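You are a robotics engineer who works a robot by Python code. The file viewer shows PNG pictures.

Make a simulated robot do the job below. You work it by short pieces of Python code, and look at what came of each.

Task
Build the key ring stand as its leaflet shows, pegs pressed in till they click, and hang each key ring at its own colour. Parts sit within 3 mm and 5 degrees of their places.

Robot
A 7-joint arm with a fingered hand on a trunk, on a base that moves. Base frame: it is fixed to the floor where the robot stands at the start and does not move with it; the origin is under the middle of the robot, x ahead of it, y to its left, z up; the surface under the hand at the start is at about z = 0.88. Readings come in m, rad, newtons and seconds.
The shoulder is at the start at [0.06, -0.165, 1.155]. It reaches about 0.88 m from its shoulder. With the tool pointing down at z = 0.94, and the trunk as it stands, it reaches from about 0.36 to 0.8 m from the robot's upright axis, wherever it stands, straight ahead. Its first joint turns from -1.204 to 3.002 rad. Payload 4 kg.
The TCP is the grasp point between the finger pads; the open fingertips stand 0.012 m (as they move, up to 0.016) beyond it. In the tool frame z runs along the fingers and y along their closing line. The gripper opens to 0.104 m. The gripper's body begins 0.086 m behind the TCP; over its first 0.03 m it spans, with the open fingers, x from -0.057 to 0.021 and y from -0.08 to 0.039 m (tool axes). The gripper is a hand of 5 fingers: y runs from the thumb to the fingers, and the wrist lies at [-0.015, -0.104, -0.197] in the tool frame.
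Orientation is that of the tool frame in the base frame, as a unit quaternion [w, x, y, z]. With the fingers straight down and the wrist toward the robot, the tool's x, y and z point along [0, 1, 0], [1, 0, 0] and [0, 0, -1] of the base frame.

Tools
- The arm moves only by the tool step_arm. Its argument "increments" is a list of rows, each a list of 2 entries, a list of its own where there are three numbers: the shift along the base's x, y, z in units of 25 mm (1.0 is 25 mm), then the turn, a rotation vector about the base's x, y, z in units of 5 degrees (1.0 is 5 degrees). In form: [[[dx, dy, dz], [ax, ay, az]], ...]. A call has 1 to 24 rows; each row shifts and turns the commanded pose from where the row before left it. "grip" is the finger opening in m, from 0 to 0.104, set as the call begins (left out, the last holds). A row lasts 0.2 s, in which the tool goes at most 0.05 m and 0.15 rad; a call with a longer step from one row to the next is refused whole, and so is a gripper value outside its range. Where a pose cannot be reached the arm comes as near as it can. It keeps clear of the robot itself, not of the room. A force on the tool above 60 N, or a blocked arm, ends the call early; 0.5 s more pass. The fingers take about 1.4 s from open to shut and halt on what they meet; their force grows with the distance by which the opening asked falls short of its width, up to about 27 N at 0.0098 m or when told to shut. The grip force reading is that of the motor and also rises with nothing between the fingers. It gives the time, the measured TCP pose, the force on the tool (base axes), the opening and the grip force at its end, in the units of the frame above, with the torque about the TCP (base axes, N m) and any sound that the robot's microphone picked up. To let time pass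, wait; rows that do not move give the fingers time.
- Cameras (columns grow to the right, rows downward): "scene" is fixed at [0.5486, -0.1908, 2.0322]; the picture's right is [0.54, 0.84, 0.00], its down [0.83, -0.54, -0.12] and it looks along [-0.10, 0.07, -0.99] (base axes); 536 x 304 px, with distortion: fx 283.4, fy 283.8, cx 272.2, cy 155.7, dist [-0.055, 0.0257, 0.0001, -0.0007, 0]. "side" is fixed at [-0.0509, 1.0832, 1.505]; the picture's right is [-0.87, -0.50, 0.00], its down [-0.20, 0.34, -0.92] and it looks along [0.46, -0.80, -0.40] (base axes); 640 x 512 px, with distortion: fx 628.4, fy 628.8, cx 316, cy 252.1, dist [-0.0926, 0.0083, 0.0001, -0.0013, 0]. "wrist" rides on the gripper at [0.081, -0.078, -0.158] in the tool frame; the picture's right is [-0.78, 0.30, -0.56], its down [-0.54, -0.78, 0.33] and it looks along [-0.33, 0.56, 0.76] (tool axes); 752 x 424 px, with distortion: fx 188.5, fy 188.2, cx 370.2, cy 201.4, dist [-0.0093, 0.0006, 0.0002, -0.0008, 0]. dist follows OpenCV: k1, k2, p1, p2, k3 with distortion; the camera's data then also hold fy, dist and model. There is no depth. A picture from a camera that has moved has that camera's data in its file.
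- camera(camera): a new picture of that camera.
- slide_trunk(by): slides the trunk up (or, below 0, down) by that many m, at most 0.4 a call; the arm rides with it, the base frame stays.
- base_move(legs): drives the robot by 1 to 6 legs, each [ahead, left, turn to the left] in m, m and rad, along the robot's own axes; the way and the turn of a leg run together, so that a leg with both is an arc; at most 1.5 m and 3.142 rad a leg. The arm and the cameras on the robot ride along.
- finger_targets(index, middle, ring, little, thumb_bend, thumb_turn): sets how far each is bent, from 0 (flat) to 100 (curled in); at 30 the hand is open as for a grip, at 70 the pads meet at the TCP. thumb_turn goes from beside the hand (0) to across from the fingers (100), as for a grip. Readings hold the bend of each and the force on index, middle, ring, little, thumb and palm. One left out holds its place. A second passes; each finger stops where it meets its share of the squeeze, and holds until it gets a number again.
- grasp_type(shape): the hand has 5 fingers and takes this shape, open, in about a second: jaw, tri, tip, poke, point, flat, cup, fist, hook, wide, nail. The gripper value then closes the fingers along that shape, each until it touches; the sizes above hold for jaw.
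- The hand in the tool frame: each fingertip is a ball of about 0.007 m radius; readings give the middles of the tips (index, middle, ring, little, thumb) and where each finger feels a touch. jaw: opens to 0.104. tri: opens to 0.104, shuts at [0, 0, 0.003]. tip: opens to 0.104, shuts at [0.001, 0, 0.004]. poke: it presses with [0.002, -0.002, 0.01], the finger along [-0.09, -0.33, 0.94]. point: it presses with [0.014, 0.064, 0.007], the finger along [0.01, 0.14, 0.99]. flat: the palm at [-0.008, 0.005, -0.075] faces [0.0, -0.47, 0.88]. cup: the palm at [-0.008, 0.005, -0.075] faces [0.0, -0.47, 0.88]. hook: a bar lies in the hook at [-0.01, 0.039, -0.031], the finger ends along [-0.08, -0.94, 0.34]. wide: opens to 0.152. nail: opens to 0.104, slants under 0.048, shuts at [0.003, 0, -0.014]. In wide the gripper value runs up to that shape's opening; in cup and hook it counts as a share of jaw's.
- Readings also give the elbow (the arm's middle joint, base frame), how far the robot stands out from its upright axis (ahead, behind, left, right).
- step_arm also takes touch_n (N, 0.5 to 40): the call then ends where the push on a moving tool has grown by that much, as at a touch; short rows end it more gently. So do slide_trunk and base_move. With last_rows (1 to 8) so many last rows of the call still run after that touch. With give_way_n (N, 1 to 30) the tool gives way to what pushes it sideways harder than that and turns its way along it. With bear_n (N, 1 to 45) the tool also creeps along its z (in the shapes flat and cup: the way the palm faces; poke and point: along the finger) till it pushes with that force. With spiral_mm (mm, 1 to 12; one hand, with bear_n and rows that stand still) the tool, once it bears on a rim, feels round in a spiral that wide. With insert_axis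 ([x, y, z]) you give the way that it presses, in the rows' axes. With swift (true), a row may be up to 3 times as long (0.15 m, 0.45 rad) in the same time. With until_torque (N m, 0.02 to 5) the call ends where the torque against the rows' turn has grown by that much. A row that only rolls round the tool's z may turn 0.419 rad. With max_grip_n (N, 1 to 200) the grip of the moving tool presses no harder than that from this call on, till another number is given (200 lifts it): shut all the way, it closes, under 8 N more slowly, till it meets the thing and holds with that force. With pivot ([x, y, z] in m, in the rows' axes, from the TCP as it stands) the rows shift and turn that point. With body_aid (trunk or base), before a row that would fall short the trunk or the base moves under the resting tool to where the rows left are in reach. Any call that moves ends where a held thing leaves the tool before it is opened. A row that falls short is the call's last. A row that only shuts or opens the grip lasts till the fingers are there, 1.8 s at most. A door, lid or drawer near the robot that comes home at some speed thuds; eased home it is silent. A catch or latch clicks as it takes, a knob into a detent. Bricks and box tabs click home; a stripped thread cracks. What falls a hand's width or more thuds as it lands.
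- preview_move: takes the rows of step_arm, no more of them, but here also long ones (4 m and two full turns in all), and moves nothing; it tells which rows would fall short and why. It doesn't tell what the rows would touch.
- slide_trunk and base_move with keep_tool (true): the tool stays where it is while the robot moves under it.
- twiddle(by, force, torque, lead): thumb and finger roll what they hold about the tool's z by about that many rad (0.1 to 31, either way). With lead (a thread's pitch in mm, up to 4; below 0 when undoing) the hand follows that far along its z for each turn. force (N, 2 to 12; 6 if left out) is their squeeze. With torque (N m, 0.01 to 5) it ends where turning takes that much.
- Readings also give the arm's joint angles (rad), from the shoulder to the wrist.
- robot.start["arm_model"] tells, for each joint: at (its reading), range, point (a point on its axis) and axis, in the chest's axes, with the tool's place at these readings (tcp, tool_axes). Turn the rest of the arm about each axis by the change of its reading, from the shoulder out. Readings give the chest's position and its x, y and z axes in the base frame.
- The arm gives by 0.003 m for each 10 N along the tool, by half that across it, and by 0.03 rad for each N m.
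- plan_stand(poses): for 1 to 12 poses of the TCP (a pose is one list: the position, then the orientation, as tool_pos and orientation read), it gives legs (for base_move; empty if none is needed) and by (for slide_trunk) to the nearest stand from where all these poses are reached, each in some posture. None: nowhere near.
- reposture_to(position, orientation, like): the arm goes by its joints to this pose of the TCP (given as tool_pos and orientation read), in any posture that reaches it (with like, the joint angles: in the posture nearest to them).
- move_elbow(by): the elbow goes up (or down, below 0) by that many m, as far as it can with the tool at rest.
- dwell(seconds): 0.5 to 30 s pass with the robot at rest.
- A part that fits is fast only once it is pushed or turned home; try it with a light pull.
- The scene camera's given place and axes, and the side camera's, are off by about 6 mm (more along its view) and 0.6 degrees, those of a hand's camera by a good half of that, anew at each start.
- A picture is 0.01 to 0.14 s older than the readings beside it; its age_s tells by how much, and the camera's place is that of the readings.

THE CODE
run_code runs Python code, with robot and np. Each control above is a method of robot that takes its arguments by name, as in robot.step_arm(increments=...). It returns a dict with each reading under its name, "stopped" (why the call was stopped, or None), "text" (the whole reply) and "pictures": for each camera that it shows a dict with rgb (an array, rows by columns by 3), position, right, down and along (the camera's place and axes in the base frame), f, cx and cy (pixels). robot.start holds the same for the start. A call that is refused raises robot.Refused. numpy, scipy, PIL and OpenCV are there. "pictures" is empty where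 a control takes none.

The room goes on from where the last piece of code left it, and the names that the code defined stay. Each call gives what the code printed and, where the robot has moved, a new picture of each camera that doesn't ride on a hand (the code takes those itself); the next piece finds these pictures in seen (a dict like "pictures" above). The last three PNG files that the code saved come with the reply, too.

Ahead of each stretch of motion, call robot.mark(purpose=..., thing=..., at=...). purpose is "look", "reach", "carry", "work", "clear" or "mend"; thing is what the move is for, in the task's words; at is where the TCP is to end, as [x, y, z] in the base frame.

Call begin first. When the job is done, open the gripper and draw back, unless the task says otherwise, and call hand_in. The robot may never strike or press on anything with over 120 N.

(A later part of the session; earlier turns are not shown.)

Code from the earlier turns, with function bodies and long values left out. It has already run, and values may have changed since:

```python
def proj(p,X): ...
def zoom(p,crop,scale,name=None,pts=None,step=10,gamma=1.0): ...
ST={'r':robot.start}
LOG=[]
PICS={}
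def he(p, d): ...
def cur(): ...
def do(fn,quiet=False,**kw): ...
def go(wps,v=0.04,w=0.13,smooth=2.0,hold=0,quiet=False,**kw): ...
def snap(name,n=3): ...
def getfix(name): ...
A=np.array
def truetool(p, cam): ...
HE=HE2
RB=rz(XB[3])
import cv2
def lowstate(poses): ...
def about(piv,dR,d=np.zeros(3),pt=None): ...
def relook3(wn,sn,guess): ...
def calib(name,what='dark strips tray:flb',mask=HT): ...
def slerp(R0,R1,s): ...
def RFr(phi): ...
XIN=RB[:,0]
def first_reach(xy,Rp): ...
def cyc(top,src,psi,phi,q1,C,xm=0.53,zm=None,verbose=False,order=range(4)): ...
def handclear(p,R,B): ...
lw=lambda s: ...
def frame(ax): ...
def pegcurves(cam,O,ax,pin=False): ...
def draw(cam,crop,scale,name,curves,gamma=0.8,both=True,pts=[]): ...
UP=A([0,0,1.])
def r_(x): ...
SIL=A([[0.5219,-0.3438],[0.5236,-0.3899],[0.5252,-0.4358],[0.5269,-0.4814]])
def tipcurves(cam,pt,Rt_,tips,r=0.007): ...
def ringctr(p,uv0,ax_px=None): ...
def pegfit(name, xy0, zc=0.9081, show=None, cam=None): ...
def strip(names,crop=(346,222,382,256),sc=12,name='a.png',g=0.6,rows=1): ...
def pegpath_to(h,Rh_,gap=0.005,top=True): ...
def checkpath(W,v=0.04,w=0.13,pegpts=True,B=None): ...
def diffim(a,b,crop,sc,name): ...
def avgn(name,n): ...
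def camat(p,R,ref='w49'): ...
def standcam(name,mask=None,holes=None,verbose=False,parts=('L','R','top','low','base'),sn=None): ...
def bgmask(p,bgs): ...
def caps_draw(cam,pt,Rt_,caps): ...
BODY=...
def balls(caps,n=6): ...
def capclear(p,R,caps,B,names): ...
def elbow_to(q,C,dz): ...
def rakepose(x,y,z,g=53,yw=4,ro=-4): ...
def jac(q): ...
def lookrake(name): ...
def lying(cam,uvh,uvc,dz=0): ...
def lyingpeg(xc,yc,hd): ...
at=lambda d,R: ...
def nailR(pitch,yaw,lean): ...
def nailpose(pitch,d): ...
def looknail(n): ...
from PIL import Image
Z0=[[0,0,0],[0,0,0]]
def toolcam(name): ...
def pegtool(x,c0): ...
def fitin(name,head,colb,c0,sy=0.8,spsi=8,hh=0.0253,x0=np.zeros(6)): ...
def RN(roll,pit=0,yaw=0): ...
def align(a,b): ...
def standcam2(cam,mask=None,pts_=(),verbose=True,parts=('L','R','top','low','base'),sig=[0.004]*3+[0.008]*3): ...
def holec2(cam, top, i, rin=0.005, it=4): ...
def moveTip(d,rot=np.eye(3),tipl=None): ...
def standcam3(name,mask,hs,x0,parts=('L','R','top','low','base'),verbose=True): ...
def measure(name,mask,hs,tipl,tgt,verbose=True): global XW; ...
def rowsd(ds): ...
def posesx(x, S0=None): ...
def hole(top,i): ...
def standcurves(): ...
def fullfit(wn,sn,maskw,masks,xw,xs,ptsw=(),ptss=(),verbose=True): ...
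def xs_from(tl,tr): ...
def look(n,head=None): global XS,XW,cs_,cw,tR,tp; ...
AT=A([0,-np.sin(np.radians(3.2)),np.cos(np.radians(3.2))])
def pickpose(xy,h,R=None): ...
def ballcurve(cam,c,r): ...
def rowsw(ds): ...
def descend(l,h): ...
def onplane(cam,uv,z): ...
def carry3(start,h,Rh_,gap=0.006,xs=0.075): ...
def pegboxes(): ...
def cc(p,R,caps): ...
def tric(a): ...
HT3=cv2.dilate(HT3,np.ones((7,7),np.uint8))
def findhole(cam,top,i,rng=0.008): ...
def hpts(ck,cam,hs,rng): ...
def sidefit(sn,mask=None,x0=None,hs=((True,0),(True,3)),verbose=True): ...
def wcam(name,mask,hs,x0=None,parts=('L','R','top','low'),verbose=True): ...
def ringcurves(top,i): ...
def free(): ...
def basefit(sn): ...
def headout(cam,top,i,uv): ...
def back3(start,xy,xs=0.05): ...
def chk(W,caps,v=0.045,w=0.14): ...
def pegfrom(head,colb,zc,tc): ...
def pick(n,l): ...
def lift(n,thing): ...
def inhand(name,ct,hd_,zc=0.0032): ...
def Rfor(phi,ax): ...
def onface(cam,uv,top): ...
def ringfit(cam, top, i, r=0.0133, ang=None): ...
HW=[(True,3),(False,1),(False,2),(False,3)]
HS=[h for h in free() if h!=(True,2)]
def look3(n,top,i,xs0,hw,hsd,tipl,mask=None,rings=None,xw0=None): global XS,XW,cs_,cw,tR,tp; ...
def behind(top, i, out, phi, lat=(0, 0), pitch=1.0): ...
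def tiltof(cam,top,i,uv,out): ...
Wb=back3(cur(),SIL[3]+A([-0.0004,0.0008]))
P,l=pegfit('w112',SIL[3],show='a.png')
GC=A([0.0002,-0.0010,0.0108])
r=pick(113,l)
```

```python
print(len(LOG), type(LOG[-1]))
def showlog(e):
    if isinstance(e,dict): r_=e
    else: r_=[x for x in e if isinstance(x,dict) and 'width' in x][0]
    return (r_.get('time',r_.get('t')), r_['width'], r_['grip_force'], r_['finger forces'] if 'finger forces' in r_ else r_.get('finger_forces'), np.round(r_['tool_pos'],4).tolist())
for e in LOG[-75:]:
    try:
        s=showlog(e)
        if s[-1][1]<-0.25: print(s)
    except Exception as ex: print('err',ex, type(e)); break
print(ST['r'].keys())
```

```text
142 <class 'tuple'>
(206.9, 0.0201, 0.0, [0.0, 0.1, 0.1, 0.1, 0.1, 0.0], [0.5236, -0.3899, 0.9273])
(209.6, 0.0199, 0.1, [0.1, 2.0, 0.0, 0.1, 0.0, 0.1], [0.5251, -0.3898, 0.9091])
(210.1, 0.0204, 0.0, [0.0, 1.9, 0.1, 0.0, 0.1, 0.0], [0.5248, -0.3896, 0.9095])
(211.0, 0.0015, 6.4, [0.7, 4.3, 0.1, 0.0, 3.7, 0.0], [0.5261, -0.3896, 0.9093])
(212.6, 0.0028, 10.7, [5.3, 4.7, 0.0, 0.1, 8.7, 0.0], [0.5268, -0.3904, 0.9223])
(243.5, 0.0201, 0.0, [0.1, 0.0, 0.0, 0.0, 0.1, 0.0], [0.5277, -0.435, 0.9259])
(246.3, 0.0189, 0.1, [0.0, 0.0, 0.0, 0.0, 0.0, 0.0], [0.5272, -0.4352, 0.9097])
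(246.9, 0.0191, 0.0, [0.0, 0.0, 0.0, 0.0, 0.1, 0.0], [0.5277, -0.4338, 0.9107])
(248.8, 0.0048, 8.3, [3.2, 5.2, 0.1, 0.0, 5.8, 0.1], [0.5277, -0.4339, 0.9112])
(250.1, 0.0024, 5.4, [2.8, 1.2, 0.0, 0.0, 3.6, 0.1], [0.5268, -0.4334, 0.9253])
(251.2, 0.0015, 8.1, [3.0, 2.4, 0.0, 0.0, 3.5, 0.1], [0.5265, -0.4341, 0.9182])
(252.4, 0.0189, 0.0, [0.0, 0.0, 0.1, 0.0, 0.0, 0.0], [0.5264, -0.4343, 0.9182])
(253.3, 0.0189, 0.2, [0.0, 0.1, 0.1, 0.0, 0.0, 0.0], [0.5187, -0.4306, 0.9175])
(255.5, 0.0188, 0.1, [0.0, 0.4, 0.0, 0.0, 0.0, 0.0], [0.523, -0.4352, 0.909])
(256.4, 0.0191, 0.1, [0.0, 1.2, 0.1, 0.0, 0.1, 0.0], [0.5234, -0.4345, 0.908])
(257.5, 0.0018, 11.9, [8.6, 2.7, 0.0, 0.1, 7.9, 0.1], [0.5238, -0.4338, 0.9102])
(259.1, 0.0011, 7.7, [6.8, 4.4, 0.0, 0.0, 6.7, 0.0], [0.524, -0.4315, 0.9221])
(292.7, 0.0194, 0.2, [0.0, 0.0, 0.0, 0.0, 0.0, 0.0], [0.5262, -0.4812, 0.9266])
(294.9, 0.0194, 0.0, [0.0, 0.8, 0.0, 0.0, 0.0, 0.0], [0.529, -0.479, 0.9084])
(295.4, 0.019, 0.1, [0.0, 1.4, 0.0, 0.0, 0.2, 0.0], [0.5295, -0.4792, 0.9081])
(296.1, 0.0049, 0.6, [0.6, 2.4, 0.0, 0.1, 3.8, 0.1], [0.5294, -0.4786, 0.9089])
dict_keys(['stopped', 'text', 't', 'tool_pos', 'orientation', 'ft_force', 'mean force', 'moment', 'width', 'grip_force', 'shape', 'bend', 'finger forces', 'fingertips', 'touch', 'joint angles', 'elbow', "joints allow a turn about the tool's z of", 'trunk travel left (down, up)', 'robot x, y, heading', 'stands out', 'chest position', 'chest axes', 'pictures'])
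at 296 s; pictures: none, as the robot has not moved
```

```python
r=do('step_arm',increments=[Z0])
print(r['fingertips'])
if r['grip_force']>4:
    r=lift(115,'silver peg')
```

```text
t 296.9 | stopped None | tool_pos [0.5295, -0.4786, 0.91] | ft_force [-3.3, 1.1, 2.1] | moment [0.03, 0.05, 0.01] | width 0.0028 | grip_force 11.8 | finger forces [4.9, 4.7, 0.0, 0.0, 12.2, 0.0] | joint angles [0.915, 1.182, -0.817, 1.353, 0.942, -1.049, 0.595] | elbow [0.0987, -0.4452, 1.0847]
    mean force : [-2.24, 0.99, 3.4]
    touch : [[0.0035, 0.0042, 0.006], [-0.0062, 0.0053, 0.0034], None, None, [0.001, -0.0093, 0.0078]]
[[0.009, 0.005, 0.0035], [-0.0087, 0.0091, 0.0028], [-0.0256, -0.0067, -0.0601], [-0.0363, -0.0081, -0.0658], [-0.0008, -0.0116, 0.0021]]
t 298.5 | stopped None | tool_pos [0.5292, -0.4796, 0.9225] | ft_force [-0.1, 0.4, 0.0] | moment [-0.01, 0.0, -0.05] | width 0.0027 | grip_force 8.8 | finger forces [5.2, 8.9, 0.0, 0.1, 10.1, 0.0] | joint angles [0.932, 1.192, -0.806, 1.367, 0.948, -1.075, 0.588] | elbow [0.0961, -0.4443, 1.0877]
    touch : [[0.0047, 0.0043, 0.0036], [-0.0063, 0.0065, 0.0039], None, None, [-0.0011, -0.0028, 0.0031]]
[[0.0088, 0.0066, 0.0042], [-0.0099, 0.0101, 0.0037], [-0.0255, -0.0049, -0.0655], [-0.0374, -0.0066, -0.0711], [-0.0001, -0.0075, 0.0019]]
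at 298 s; pictures: scene, side, a.png
```

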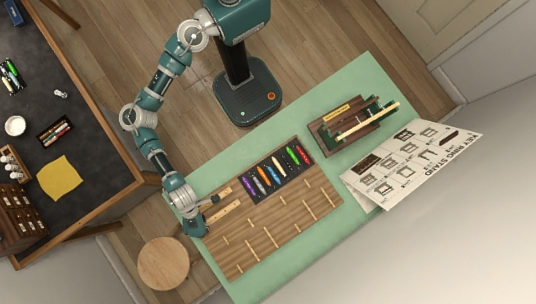

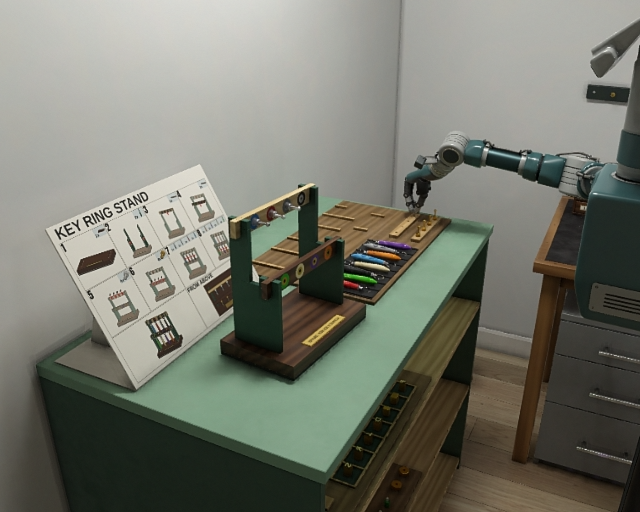

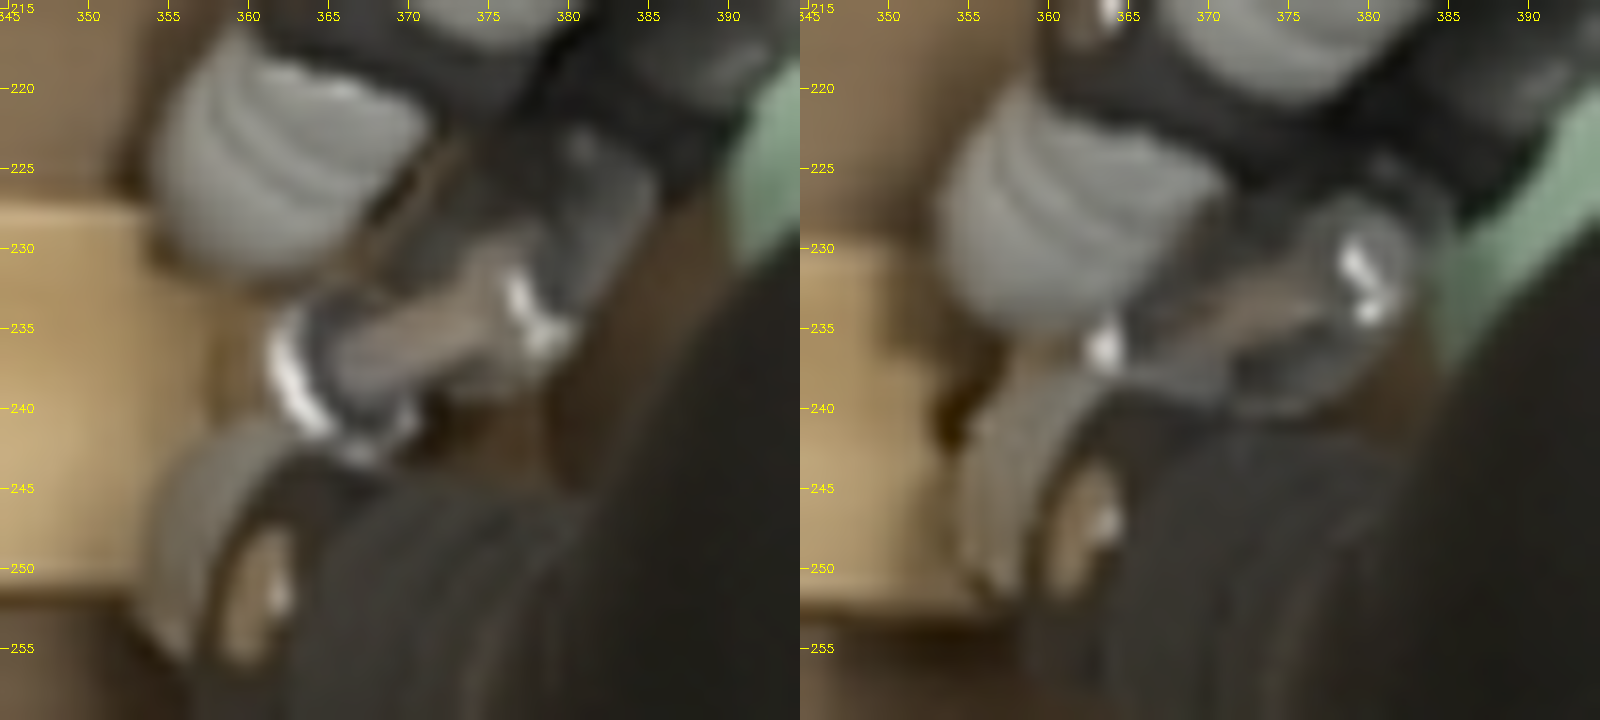

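```python
c,ax,TT=inhand('w115',(367.6,235.0),(379.3,231.2),zc=0.0018)
a=zoom(PICS['w115'],(345,215,390,255),17,gamma=0.6,step=5)
ks=[k for k in PICS if k.startswith('w')]
print(ks[-30:])
```

```text
collar top [-1.4  1.5  1.8] axis [ 0.066 -0.049  0.997] tip [-0.3  0.7 17.2]
['w87', 'w88', 'w89', 'w90', 'w91', 'w92', 'w93', 'w94', 'w95', 'w96', 'w97', 'w98', 'w99', 'w100', 'w101', 'w102', 'w103', 'w104', 'w105', 'w106', 'w106b', 'w107', 'w108', 'w109', 'w110', 'w111', 'w112', 'w113', 'w114', 'w115']
at 298 s; pictures: a.png
```

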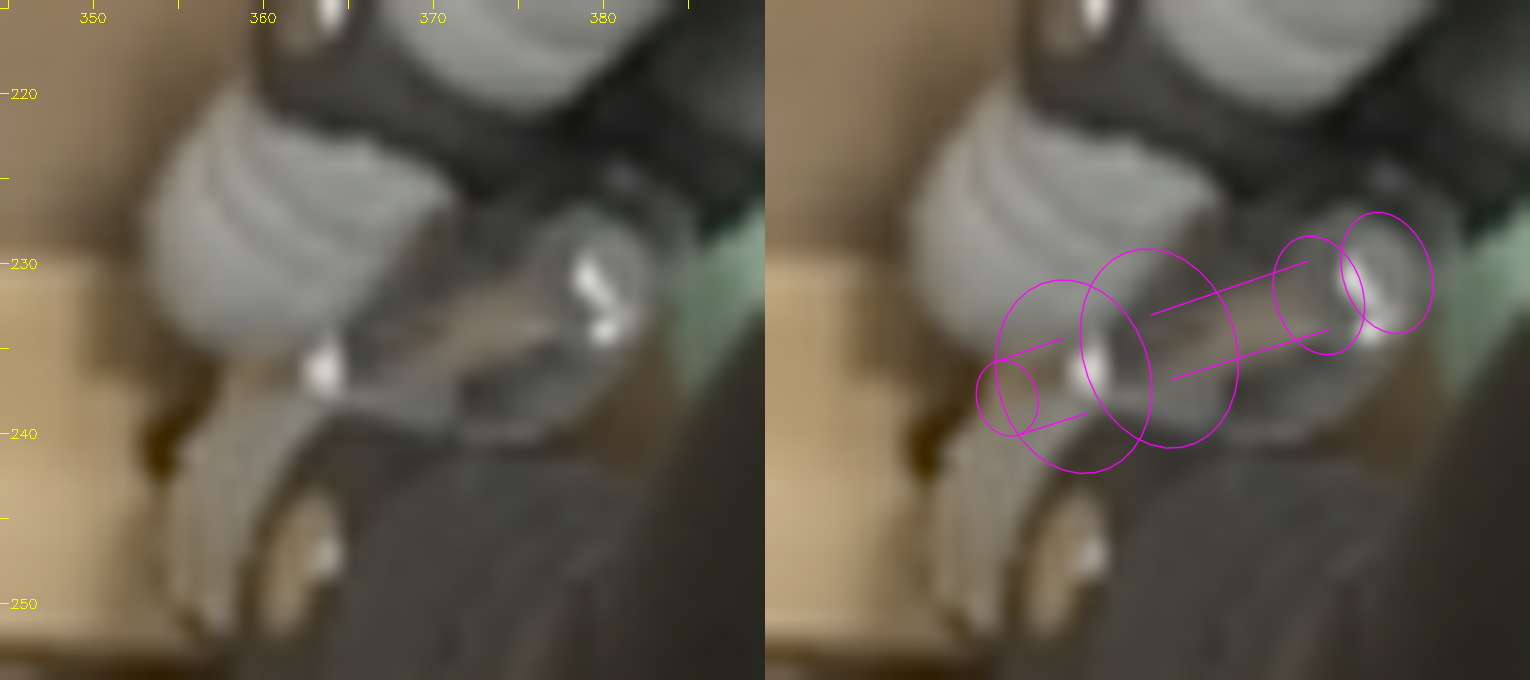

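```python
cam=he(PICS['w113'],HE); P113=A([0.5267,-0.4807,0.9081])
print('w113 collar top',proj(cam,P113),'head',proj(cam,P113+UP*0.0183), 'AT',AT)
def hl(name,box,th):
    g=PICS[name]['rgb'].astype(float).mean(2); x0,y0,x1,y1=box; s=g[y0:y1,x0:x1]; w=np.clip(s-th,0,None); yy,xx=np.mgrid[y0:y1,x0:x1]
    return np.round([(w*xx).sum()/w.sum(),(w*yy).sum()/w.sum()],2)
for n in ['w113','w114','w115']: print(n,'head hl',hl(n,(374,227,384,240),150))
```

```text
w113 collar top [366.2137 236.9946] head [377.0685 232.5429] AT [ 0.     -0.0558  0.9984]
w113 head hl [377.65 234.14]
w114 head hl [377.02 233.17]
w115 head hl [379.52 232.27]
at 298 s; pictures: none, as the robot has not moved
```

```python
c,ax,TT=inhand('w115',(367.4,235.3),(378.9,230.8),zc=0.0021)
TIP3=TT.copy()
for phi in (-25,-35,-45):
    R1=Rfor(phi,ax)
    W=carry3(cur(),hole(True,3),R1,gap=0.006,xs=0.06)
    W[2]=(A([W[2][0][0],0.02,W[2][0][2]]),W[2][1])
    print(phi,[np.round(w[0],4).tolist() for w in W])
    _=chk(W,BODY+tric(0.012))
    e=W[-1][0]+XIN*0.012
    print(cc(e,R1,BODY+tric(0.012)), cc(e,R1,BODY+tric(0.0177)))
```

```text
collar top [-1.4  1.2  2.1] axis [ 0.043 -0.079  0.996] tip [-0.8 -0.  17.5]
-25 [[0.5279, -0.4723, 0.9634], [0.5, -0.2, 1.0805], [0.4524, 0.02, 1.1305], [0.4611, 0.1185, 1.1286], [0.501, 0.1319, 1.1286]]
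21 err 0.0001 margin 0.15 [0.043 0.045 0.141] [ 1.    0.34 -1.38  1.88 -1.18 -1.16  1.15] elbow [ 0.254 -0.231  0.986]
[35.3, 53.1, 74.1, 91.2, 107.5, 123.8, 140.2, 156.6, 172.1, 181.8, 166.1, 155.1, 133.9, 103.6, 76.7, 49.3, 37.4, 29.1, 19.4, 15.7, 11.5]
{'sides': 12.9, 'base': 79.6, 'top': -0.5, 'low': 16.7, 'table': 87.3, 'pegs': 18.1} {'sides': 11.2, 'base': 79.6, 'top': -0.5, 'low': 14.7, 'table': 87.3, 'pegs': 17.9}
-35 [[0.5279, -0.4723, 0.9634], [0.5, -0.2, 1.0805], [0.4524, 0.02, 1.1305], [0.4611, 0.1182, 1.1285], [0.501, 0.1316, 1.1285]]
21 err 0.0001 margin 0.14 [0.05  0.047 0.141] [ 1.01  0.39 -1.36  1.93 -1.09 -1.05  0.98] elbow [ 0.252 -0.248  0.993]
[35.5, 53.6, 74.8, 92.0, 108.4, 124.9, 141.5, 158.2, 173.6, 182.2, 168.8, 158.2, 130.5, 103.6, 77.4, 50.3, 37.7, 29.1, 18.4, 13.8, 11.5]
{'sides': 10.1, 'base': 75.0, 'top': -0.5, 'low': 20.0, 'table': 90.2, 'pegs': 15.2} {'sides': 8.0, 'base': 75.0, 'top': -0.8, 'low': 18.2, 'table': 90.2, 'pegs': 14.1}
-45 [[0.5279, -0.4723, 0.9634], [0.5, -0.2, 1.0805], [0.4524, 0.02, 1.1305], [0.461, 0.1178, 1.1284], [0.501, 0.1312, 1.1284]]
21 err 0.0001 margin 0.13 [0.057 0.05  0.142] [ 1.04  0.44 -1.34  1.98 -0.96 -0.94  0.79] elbow [ 0.251 -0.263  1.002]
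[35.6, 54.1, 75.5, 92.8, 109.5, 126.2, 143.1, 160.1, 175.2, 183.6, 172.8, 153.4, 127.0, 103.9, 78.5, 51.6, 38.0, 29.3, 17.6, 12.1, 11.5]
{'sides': 7.7, 'base': 73.8, 'top': -0.5, 'low': 24.5, 'table': 88.8, 'pegs': 13.2} {'sides': 4.9, 'base': 73.8, 'top': -0.9, 'low': 22.9, 'table': 88.8, 'pegs': 10.8}
at 298 s; pictures: a.png
```

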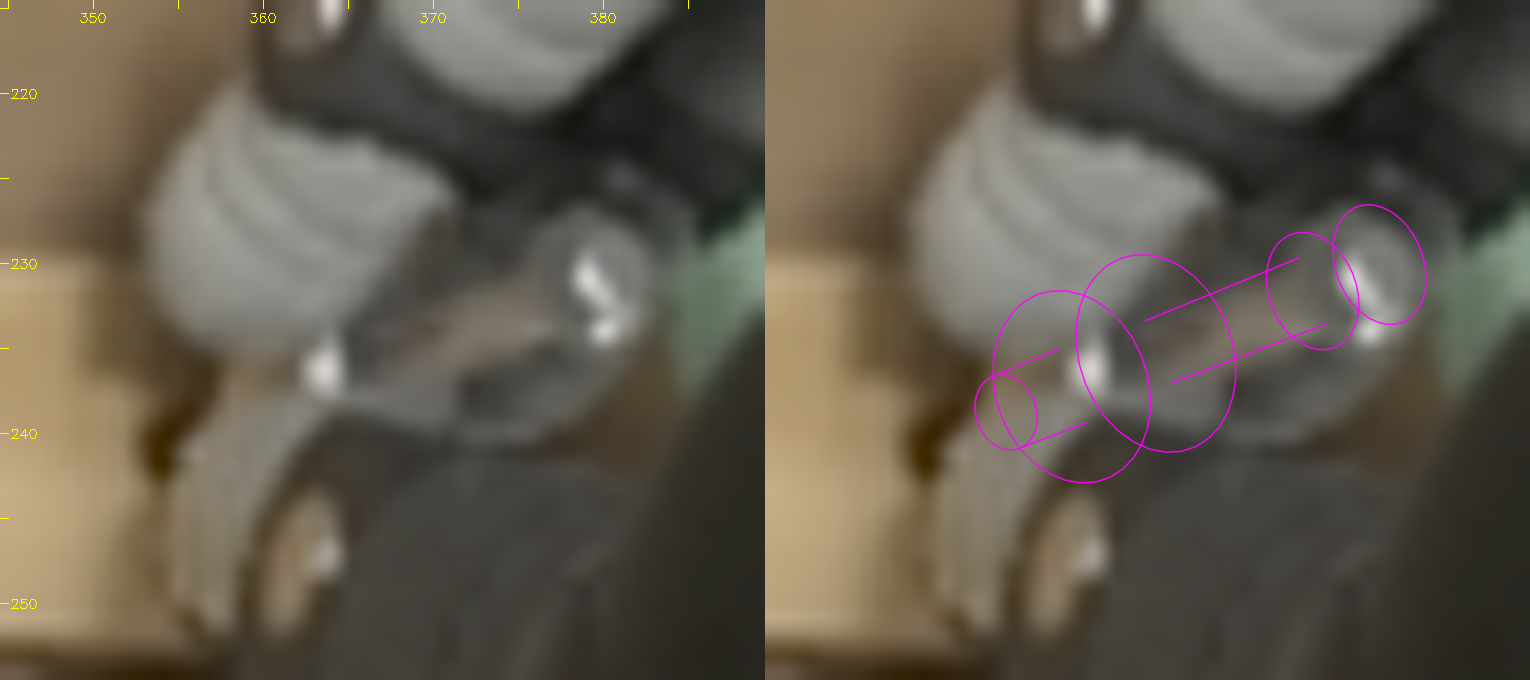

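```python
PICS['s115']=getfix('s')
out=sidefit('s115',hs=free())
print(out)
for i in range(4): print(np.round(hole(True,i),4),np.round(hole(False,i),4))
print(HW,HS)
```

```text
no hole s True 3 0.21
pt res [[-0.21, 0.07], [-0.11, 0.08], [0.1, -0.05], [-0.22, -0.01]]
{('s', 'L'): (135, 0.2), ('s', 'R'): (102, 0.12), ('s', 'top'): (92, 0.09), ('s', 'low'): (86, 0.18)}
tilts [ 0.8 -4.2  2.2 -4.8] top [-0.1  0.7 -0.3 -0.7 -6.5 -3.1] low [-0.4 -0.3  0.  -0.6 -9.4  0. ]
[ 0.0008 -0.0042  0.0022 -0.0048 -0.0001  0.0007 -0.0003 -0.0007 -0.0065 -0.0031 -0.0004 -0.0003  0.     -0.0006 -0.0094  0.    ]
[0.5303 0.2747 1.1301] [0.4698 0.277  1.0345]
[0.5283 0.2268 1.1302] [0.4679 0.229  1.0346]
[0.5262 0.1788 1.1302] [0.466  0.181  1.0346]
[0.5241 0.1309 1.1302] [0.4641 0.1331 1.0346]
[(True, 3), (False, 1), (False, 2), (False, 3)] [(True, 3), (False, 0), (False, 1), (False, 2), (False, 3)]
at 298 s; pictures: none, as the robot has not moved
```

```python
XS0=out.copy()
phi=-25; R1=Rfor(phi,ax)
W=carry3(cur(),hole(True,3)+A([0.0015,-0.0015,0]),R1,gap=0.006,xs=0.06)
W[2]=(A([W[2][0][0],0.02,W[2][0][2]]),W[2][1])
robot.mark(purpose='carry',thing='silver peg',at=[float(x) for x in np.round(W[-1][0],4)])
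r=go(W,v=0.045,w=0.14)
print(r['fingertips'])
snap('w116',6); PICS['s116']=getfix('s')
cw,XW=wcam('w116',HT3,[(False,1),(False,2),(False,3)])
tp,tR=truetool(PICS['w116'],cw)
print('tip rel',np.round(RB.T@(tp+tR@TT-hole(True,3))*1000,1),'axis',np.round(RB.T@tR@ax,3))
draw(cw,(335,210,390,260),13,'/tmp/a.png',ringcurves(True,3)+pegcurves(cw,tp+tR@(c+ax*0.0083),-tR@ax,True),gamma=0.7)
Image.fromarray(PICS['w116']['rgb'].astype(np.uint8)).resize((1504,848)).save('/tmp/b.png')
```

```text
t 303.1 | stopped None | tool_pos [0.5055, 0.1323, 1.1274] | ft_force [0.0, -0.9, 0.1] | moment [0.01, -0.03, 0.05] | width 0.0021 | grip_force 8.3 | finger forces [2.9, 4.1, 0.1, 0.0, 5.5, 0.0] | joint angles [0.991, 0.342, -1.363, 1.881, -1.185, -1.15, 1.147] | elbow [0.2532, -0.2294, 0.9834]
    touch : [[0.0045, 0.0054, 0.0046], [-0.0056, 0.0069, 0.0068], None, None, [-0.0015, -0.0017, 0.0051]]
   err mm [1.3 0.9 0.6] deg [ 0.06 -0.01  0.25]
[[0.0088, 0.0066, 0.0042], [-0.0096, 0.0087, 0.0041], [-0.0254, -0.0041, -0.0639], [-0.0372, -0.0063, -0.0703], [0.0001, -0.0067, 0.0018]]
pt res [[-0.59, -0.45], [0.09, 0.08], [0.52, 0.38]]
{('w', 'L'): (131, 0.37), ('w', 'R'): (118, 0.19), ('w', 'top'): (113, 0.09), ('w', 'low'): (132, 0.39)}
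XW [-2.5  0.7  1.3 -1.1  0.8 -1.3] [0.1 0.1 0.1 0.3 0.7 0.6]
tip rel [-5.7  0.   1.8] axis [ 1.     0.003 -0.001]
at 303 s; pictures: scene, side, a.png, b.png
```

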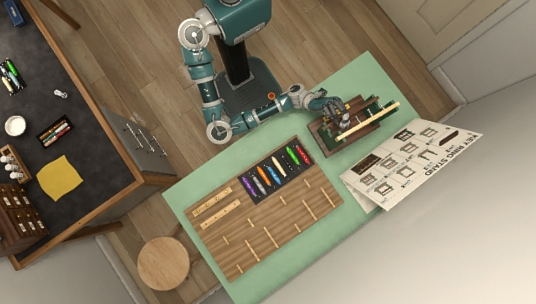

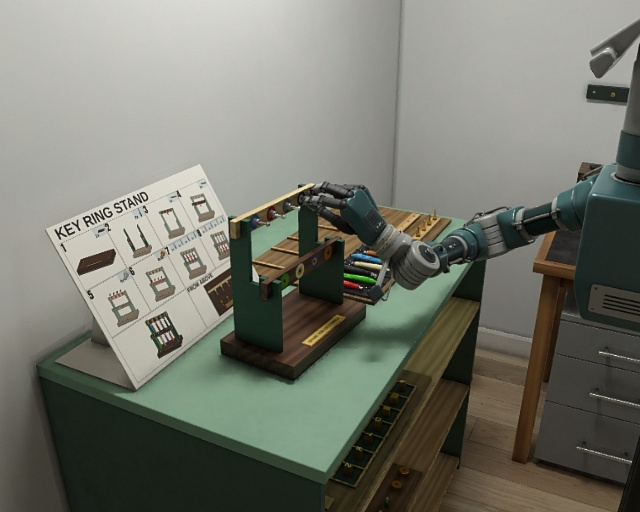

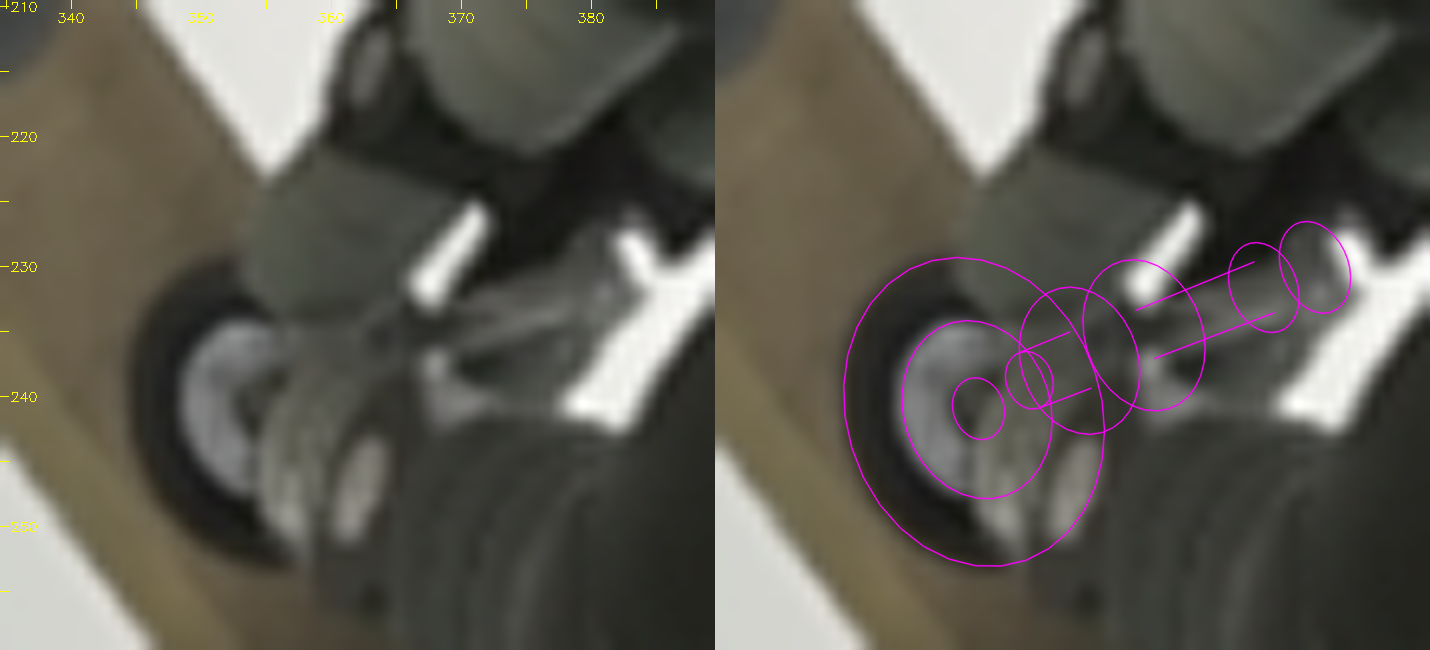

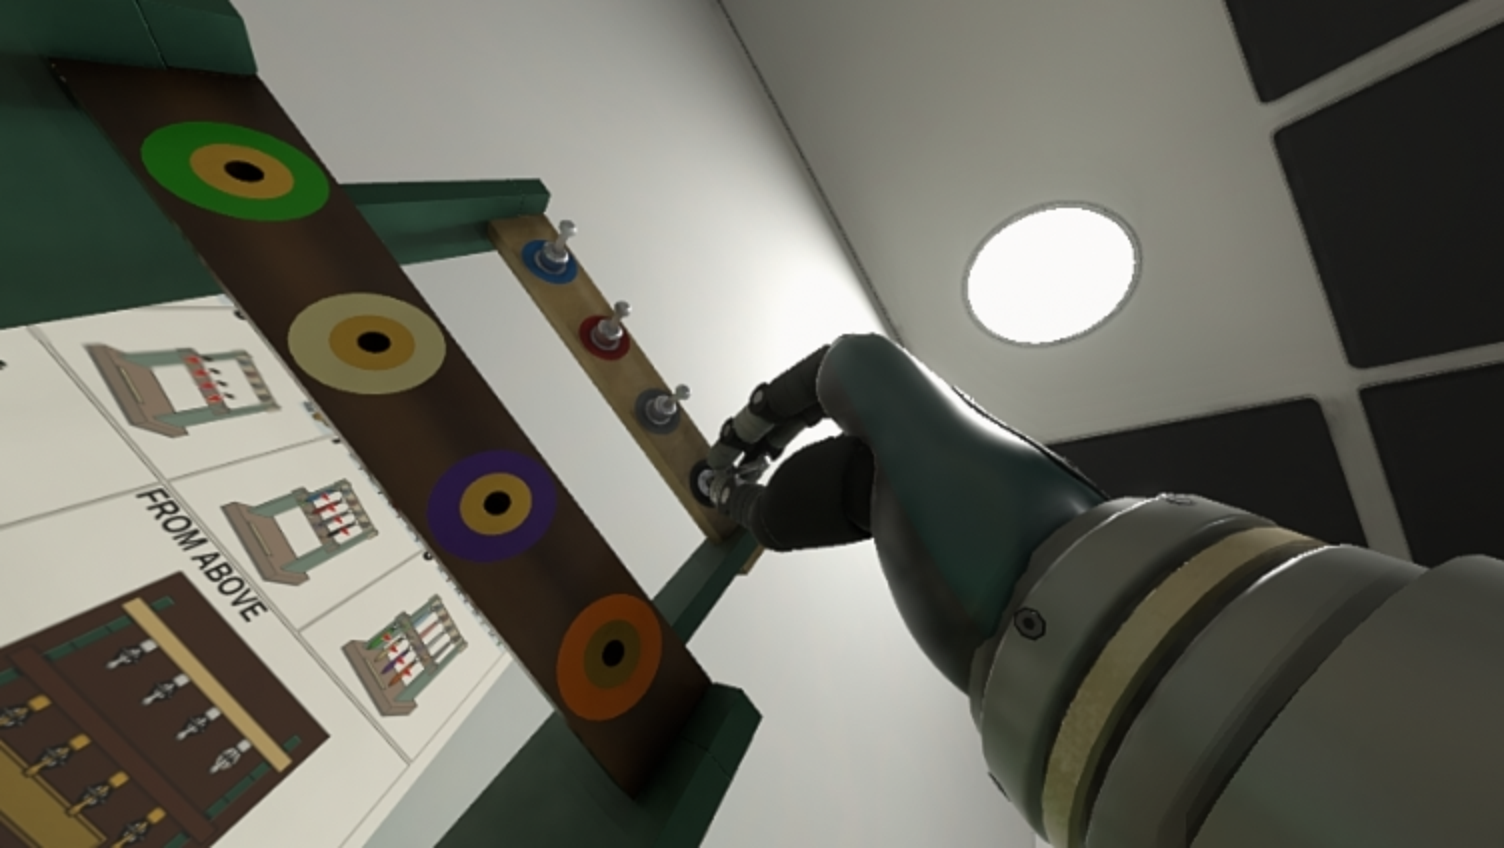

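```python
rel=look3(116,True,3,XS0,[(False,0),(False,1),(False,2),(False,3)],[(False,0),(False,1),(False,2),(False,3)],TT)
a=zoom(PICS['w116'],(345,215,390,255),17,gamma=0.5,step=5); Image.fromarray(a).save('/tmp/b.png')
```

```text
pt res [[-0.05, -0.26], [0.02, -0.03], [0.07, 0.07], [0.02, 0.11], [-0.18, -0.1], [-0.17, 0.03], [0.07, -0.04], [-0.28, -0.03], [0.02, 0.04], [-0.02, 0.06], [0.14, -0.0]]
{('w', 'L'): (140, 0.16), ('w', 'R'): (115, 0.08), ('w', 'top'): (113, 0.05), ('w', 'low'): (124, 0.21), ('s', 'L'): (137, 0.2), ('s', 'R'): (55, 0.16), ('s', 'top'): (78, 0.09), ('s', 'low'): (79, 0.17), ('s', 'base'): (60, 0.21)}
cam [-2.9  0.5  0.2 -2.3 -6.9 -1. ] tilts [-2.1 -3.4 -0.9 -0.5] top [ -0.8   0.5   0.2  -0.3 -18.   -2.6] low [ -0.3  -0.3  -0.    0.4 -18.5   0.3]
tip rel [-6.2  0.2  1.6]
at 303 s; pictures: a.png, c.png, b.png
```

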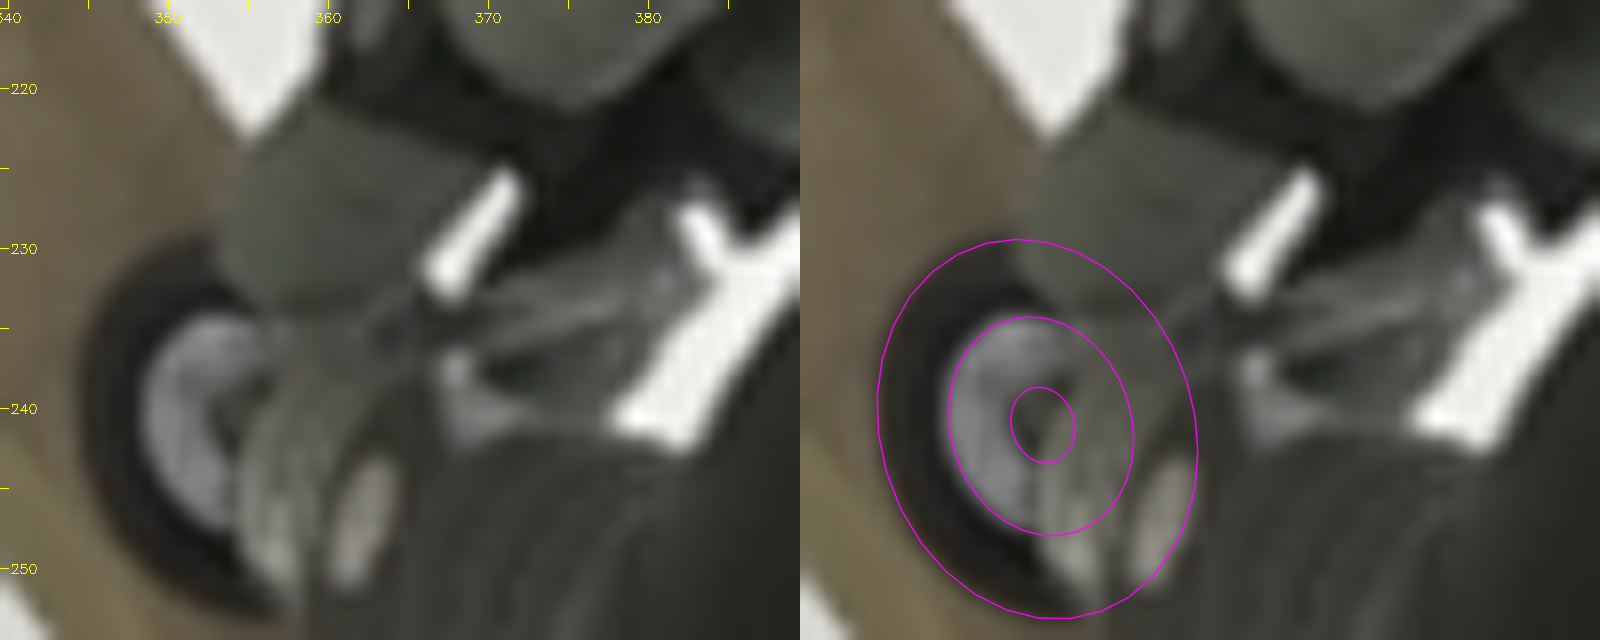

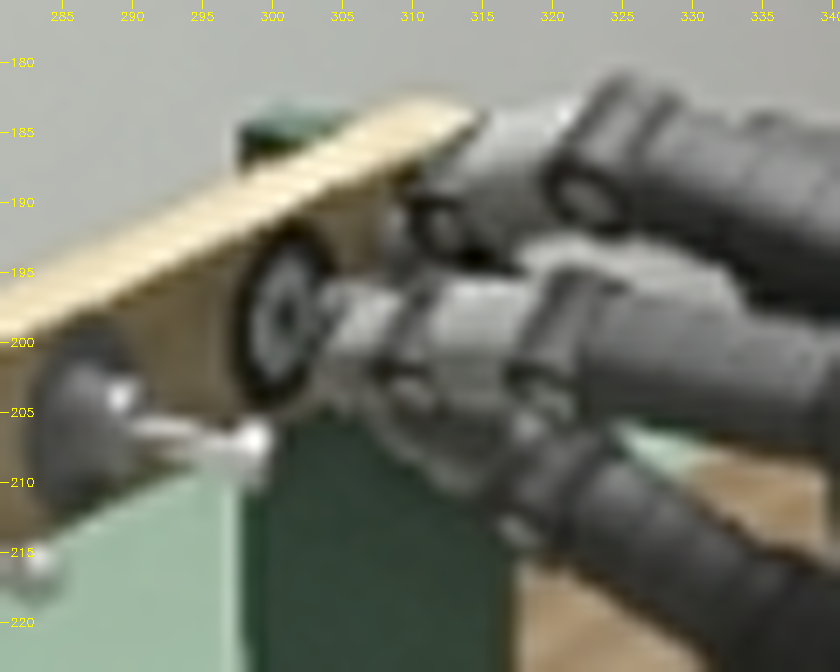

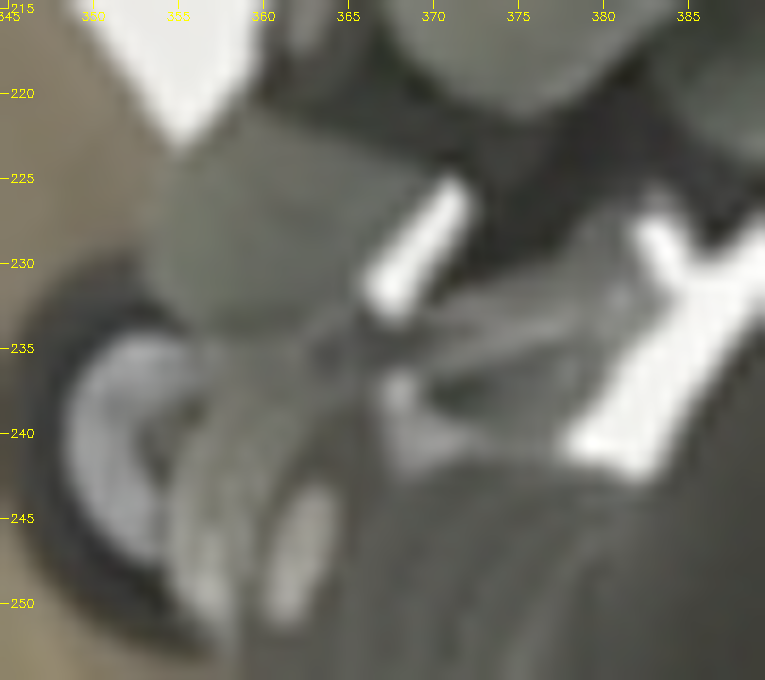

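```python
ims=[]
for n in ['w91','w92','w93','w94','w104','w105','w106','w116']:
    a=zoom(PICS[n],(345,215,390,255),9,gamma=0.55,step=5).copy(); cv2.putText(a,n,(250,340),0,0.8,(255,0,0),2); ims.append(a)
Image.fromarray(np.vstack([np.hstack(ims[:4]),np.hstack(ims[4:])])).save('/tmp/a.png')
```

```text
at 303 s; pictures: a.png
```

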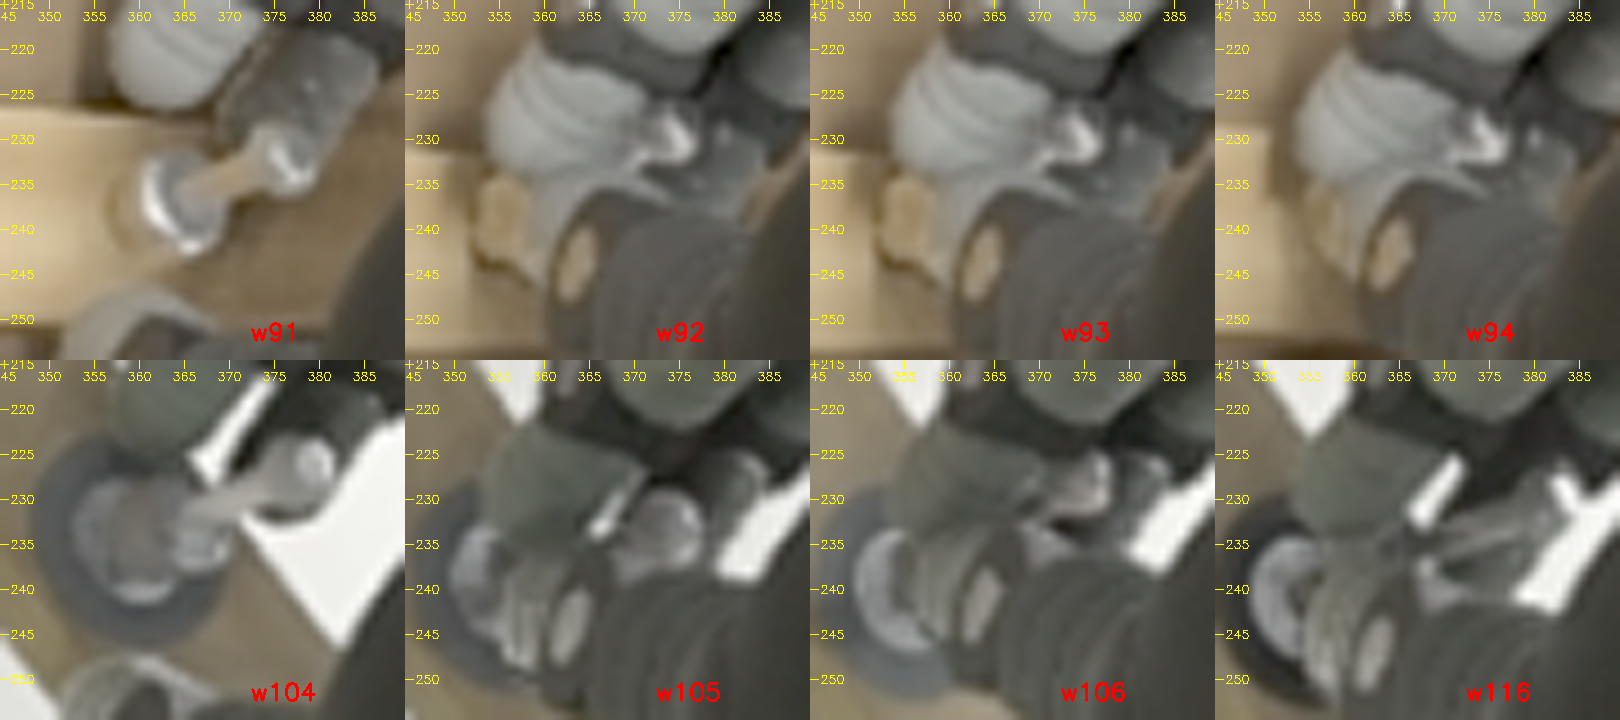

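```python
ims=[]
for n in ['w82','w83','w84','w85','w97','w98','w99','w100','w101','w102','w115','w116']:
    a=zoom(PICS[n],(345,215,390,255),9,gamma=0.55,step=5).copy(); cv2.putText(a,n,(250,340),0,0.8,(255,0,0),2); ims.append(a)
Image.fromarray(np.vstack([np.hstack(ims[:4]),np.hstack(ims[4:8]),np.hstack(ims[8:])])).save('/tmp/a.png')
```

```text
at 303 s; pictures: a.png
```

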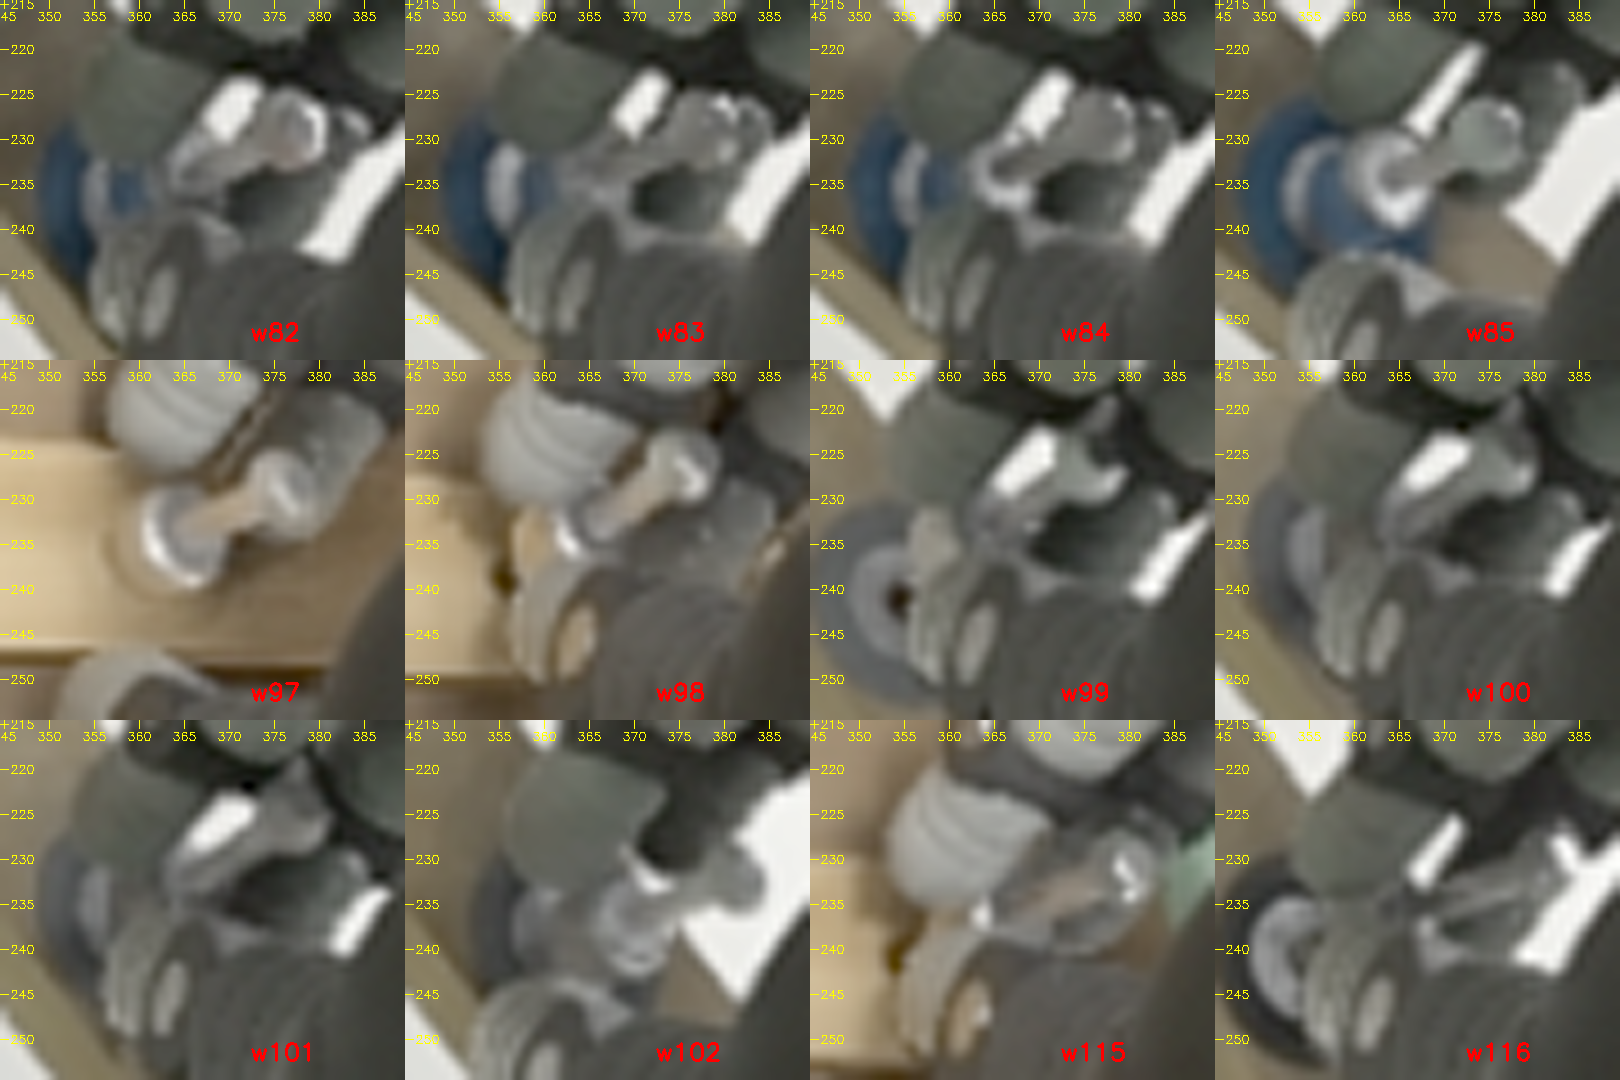

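```python
snap('w116b',20)
def cz(name,crop,scale,lo,hi):
    p=dict(PICS[name]); p['rgb']=np.clip((PICS[name]['rgb'].astype(float)-lo)/(hi-lo),0,1)*255
    p['rgb']=p['rgb'].astype(np.uint8)
    return zoom(p,crop,scale,gamma=1.0,step=5)
a=cz('w116b',(352,220,390,250),21,25,120); b=cz('w115',(352,220,390,250),21,40,170)
Image.fromarray(np.hstack([a,b])).save('/tmp/a.png')
```

```text
at 303 s; pictures: a.png
```

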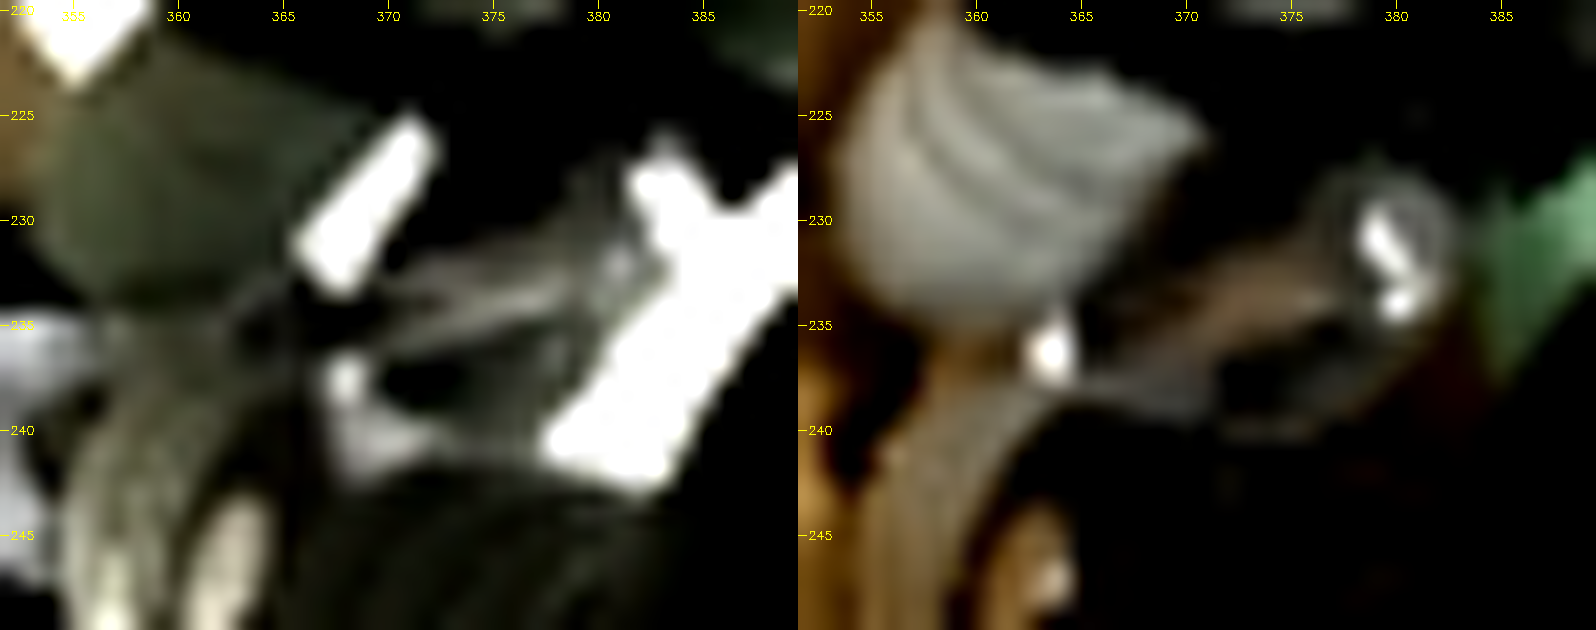

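```python
def inhand2(name,ct,hd_,zc):
    tc=toolcam(name); c=onplane(tc,ct,zc); zh=zc-0.0183
    for _ in range(5):
        h_=onplane(tc,hd_,zh); ax=(c-h_)/np.linalg.norm(c-h_); zh=zc-0.0183*ax[2]
    print('collar top',np.round(c*1000,1),'axis',np.round(ax,3),'tip',np.round((c+ax*0.0155)*1000,1))
    return c,ax,c+ax*0.0155
for zc in (0.003,0.004,0.005,0.006): c,ax,TT=inhand2('w116b',(364.9,236.0),(380.8,231.0),zc)
c,ax,TT=inhand2('w116b',(364.9,236.0),(380.8,231.0),0.0048)
tc=toolcam('w116b'); tc['rgb']=(np.clip((PICS['w116b']['rgb'].astype(float)-15)/135,0,1)*255).astype(np.uint8)
draw(tc,(348,218,390,252),18,'/tmp/a.png',pegcurves(tc,c+ax*0.0083,-ax,True),gamma=0.8)
for k in range(3):
    r=robot.camera(camera='wrist') ; 
print(ST['r']['touch'],ST['r']['fingertips'])
```

```text
collar top [ 0.5 -0.5  3. ] axis [ 0.345 -0.3    0.889] tip [ 5.9 -5.1 16.8]
collar top [0. 0. 4.] axis [ 0.354 -0.308  0.883] tip [ 5.5 -4.8 17.7]
collar top [-0.4  0.5  5. ] axis [ 0.363 -0.316  0.877] tip [ 5.2 -4.4 18.6]
collar top [-0.9  1.   6. ] axis [ 0.371 -0.324  0.87 ] tip [ 4.8 -4.  19.5]
collar top [-0.3  0.4  4.8] axis [ 0.361 -0.314  0.878] tip [ 5.2 -4.5 18.4]
[[0.0045, 0.0054, 0.0046], [-0.0056, 0.0069, 0.0068], None, None, [-0.0015, -0.0017, 0.0051]] [[0.0088, 0.0066, 0.0042], [-0.0096, 0.0087, 0.0041], [-0.0254, -0.0041, -0.0639], [-0.0372, -0.0063, -0.0703], [0.0001, -0.0067, 0.0018]]
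at 303 s; pictures: a.png
```

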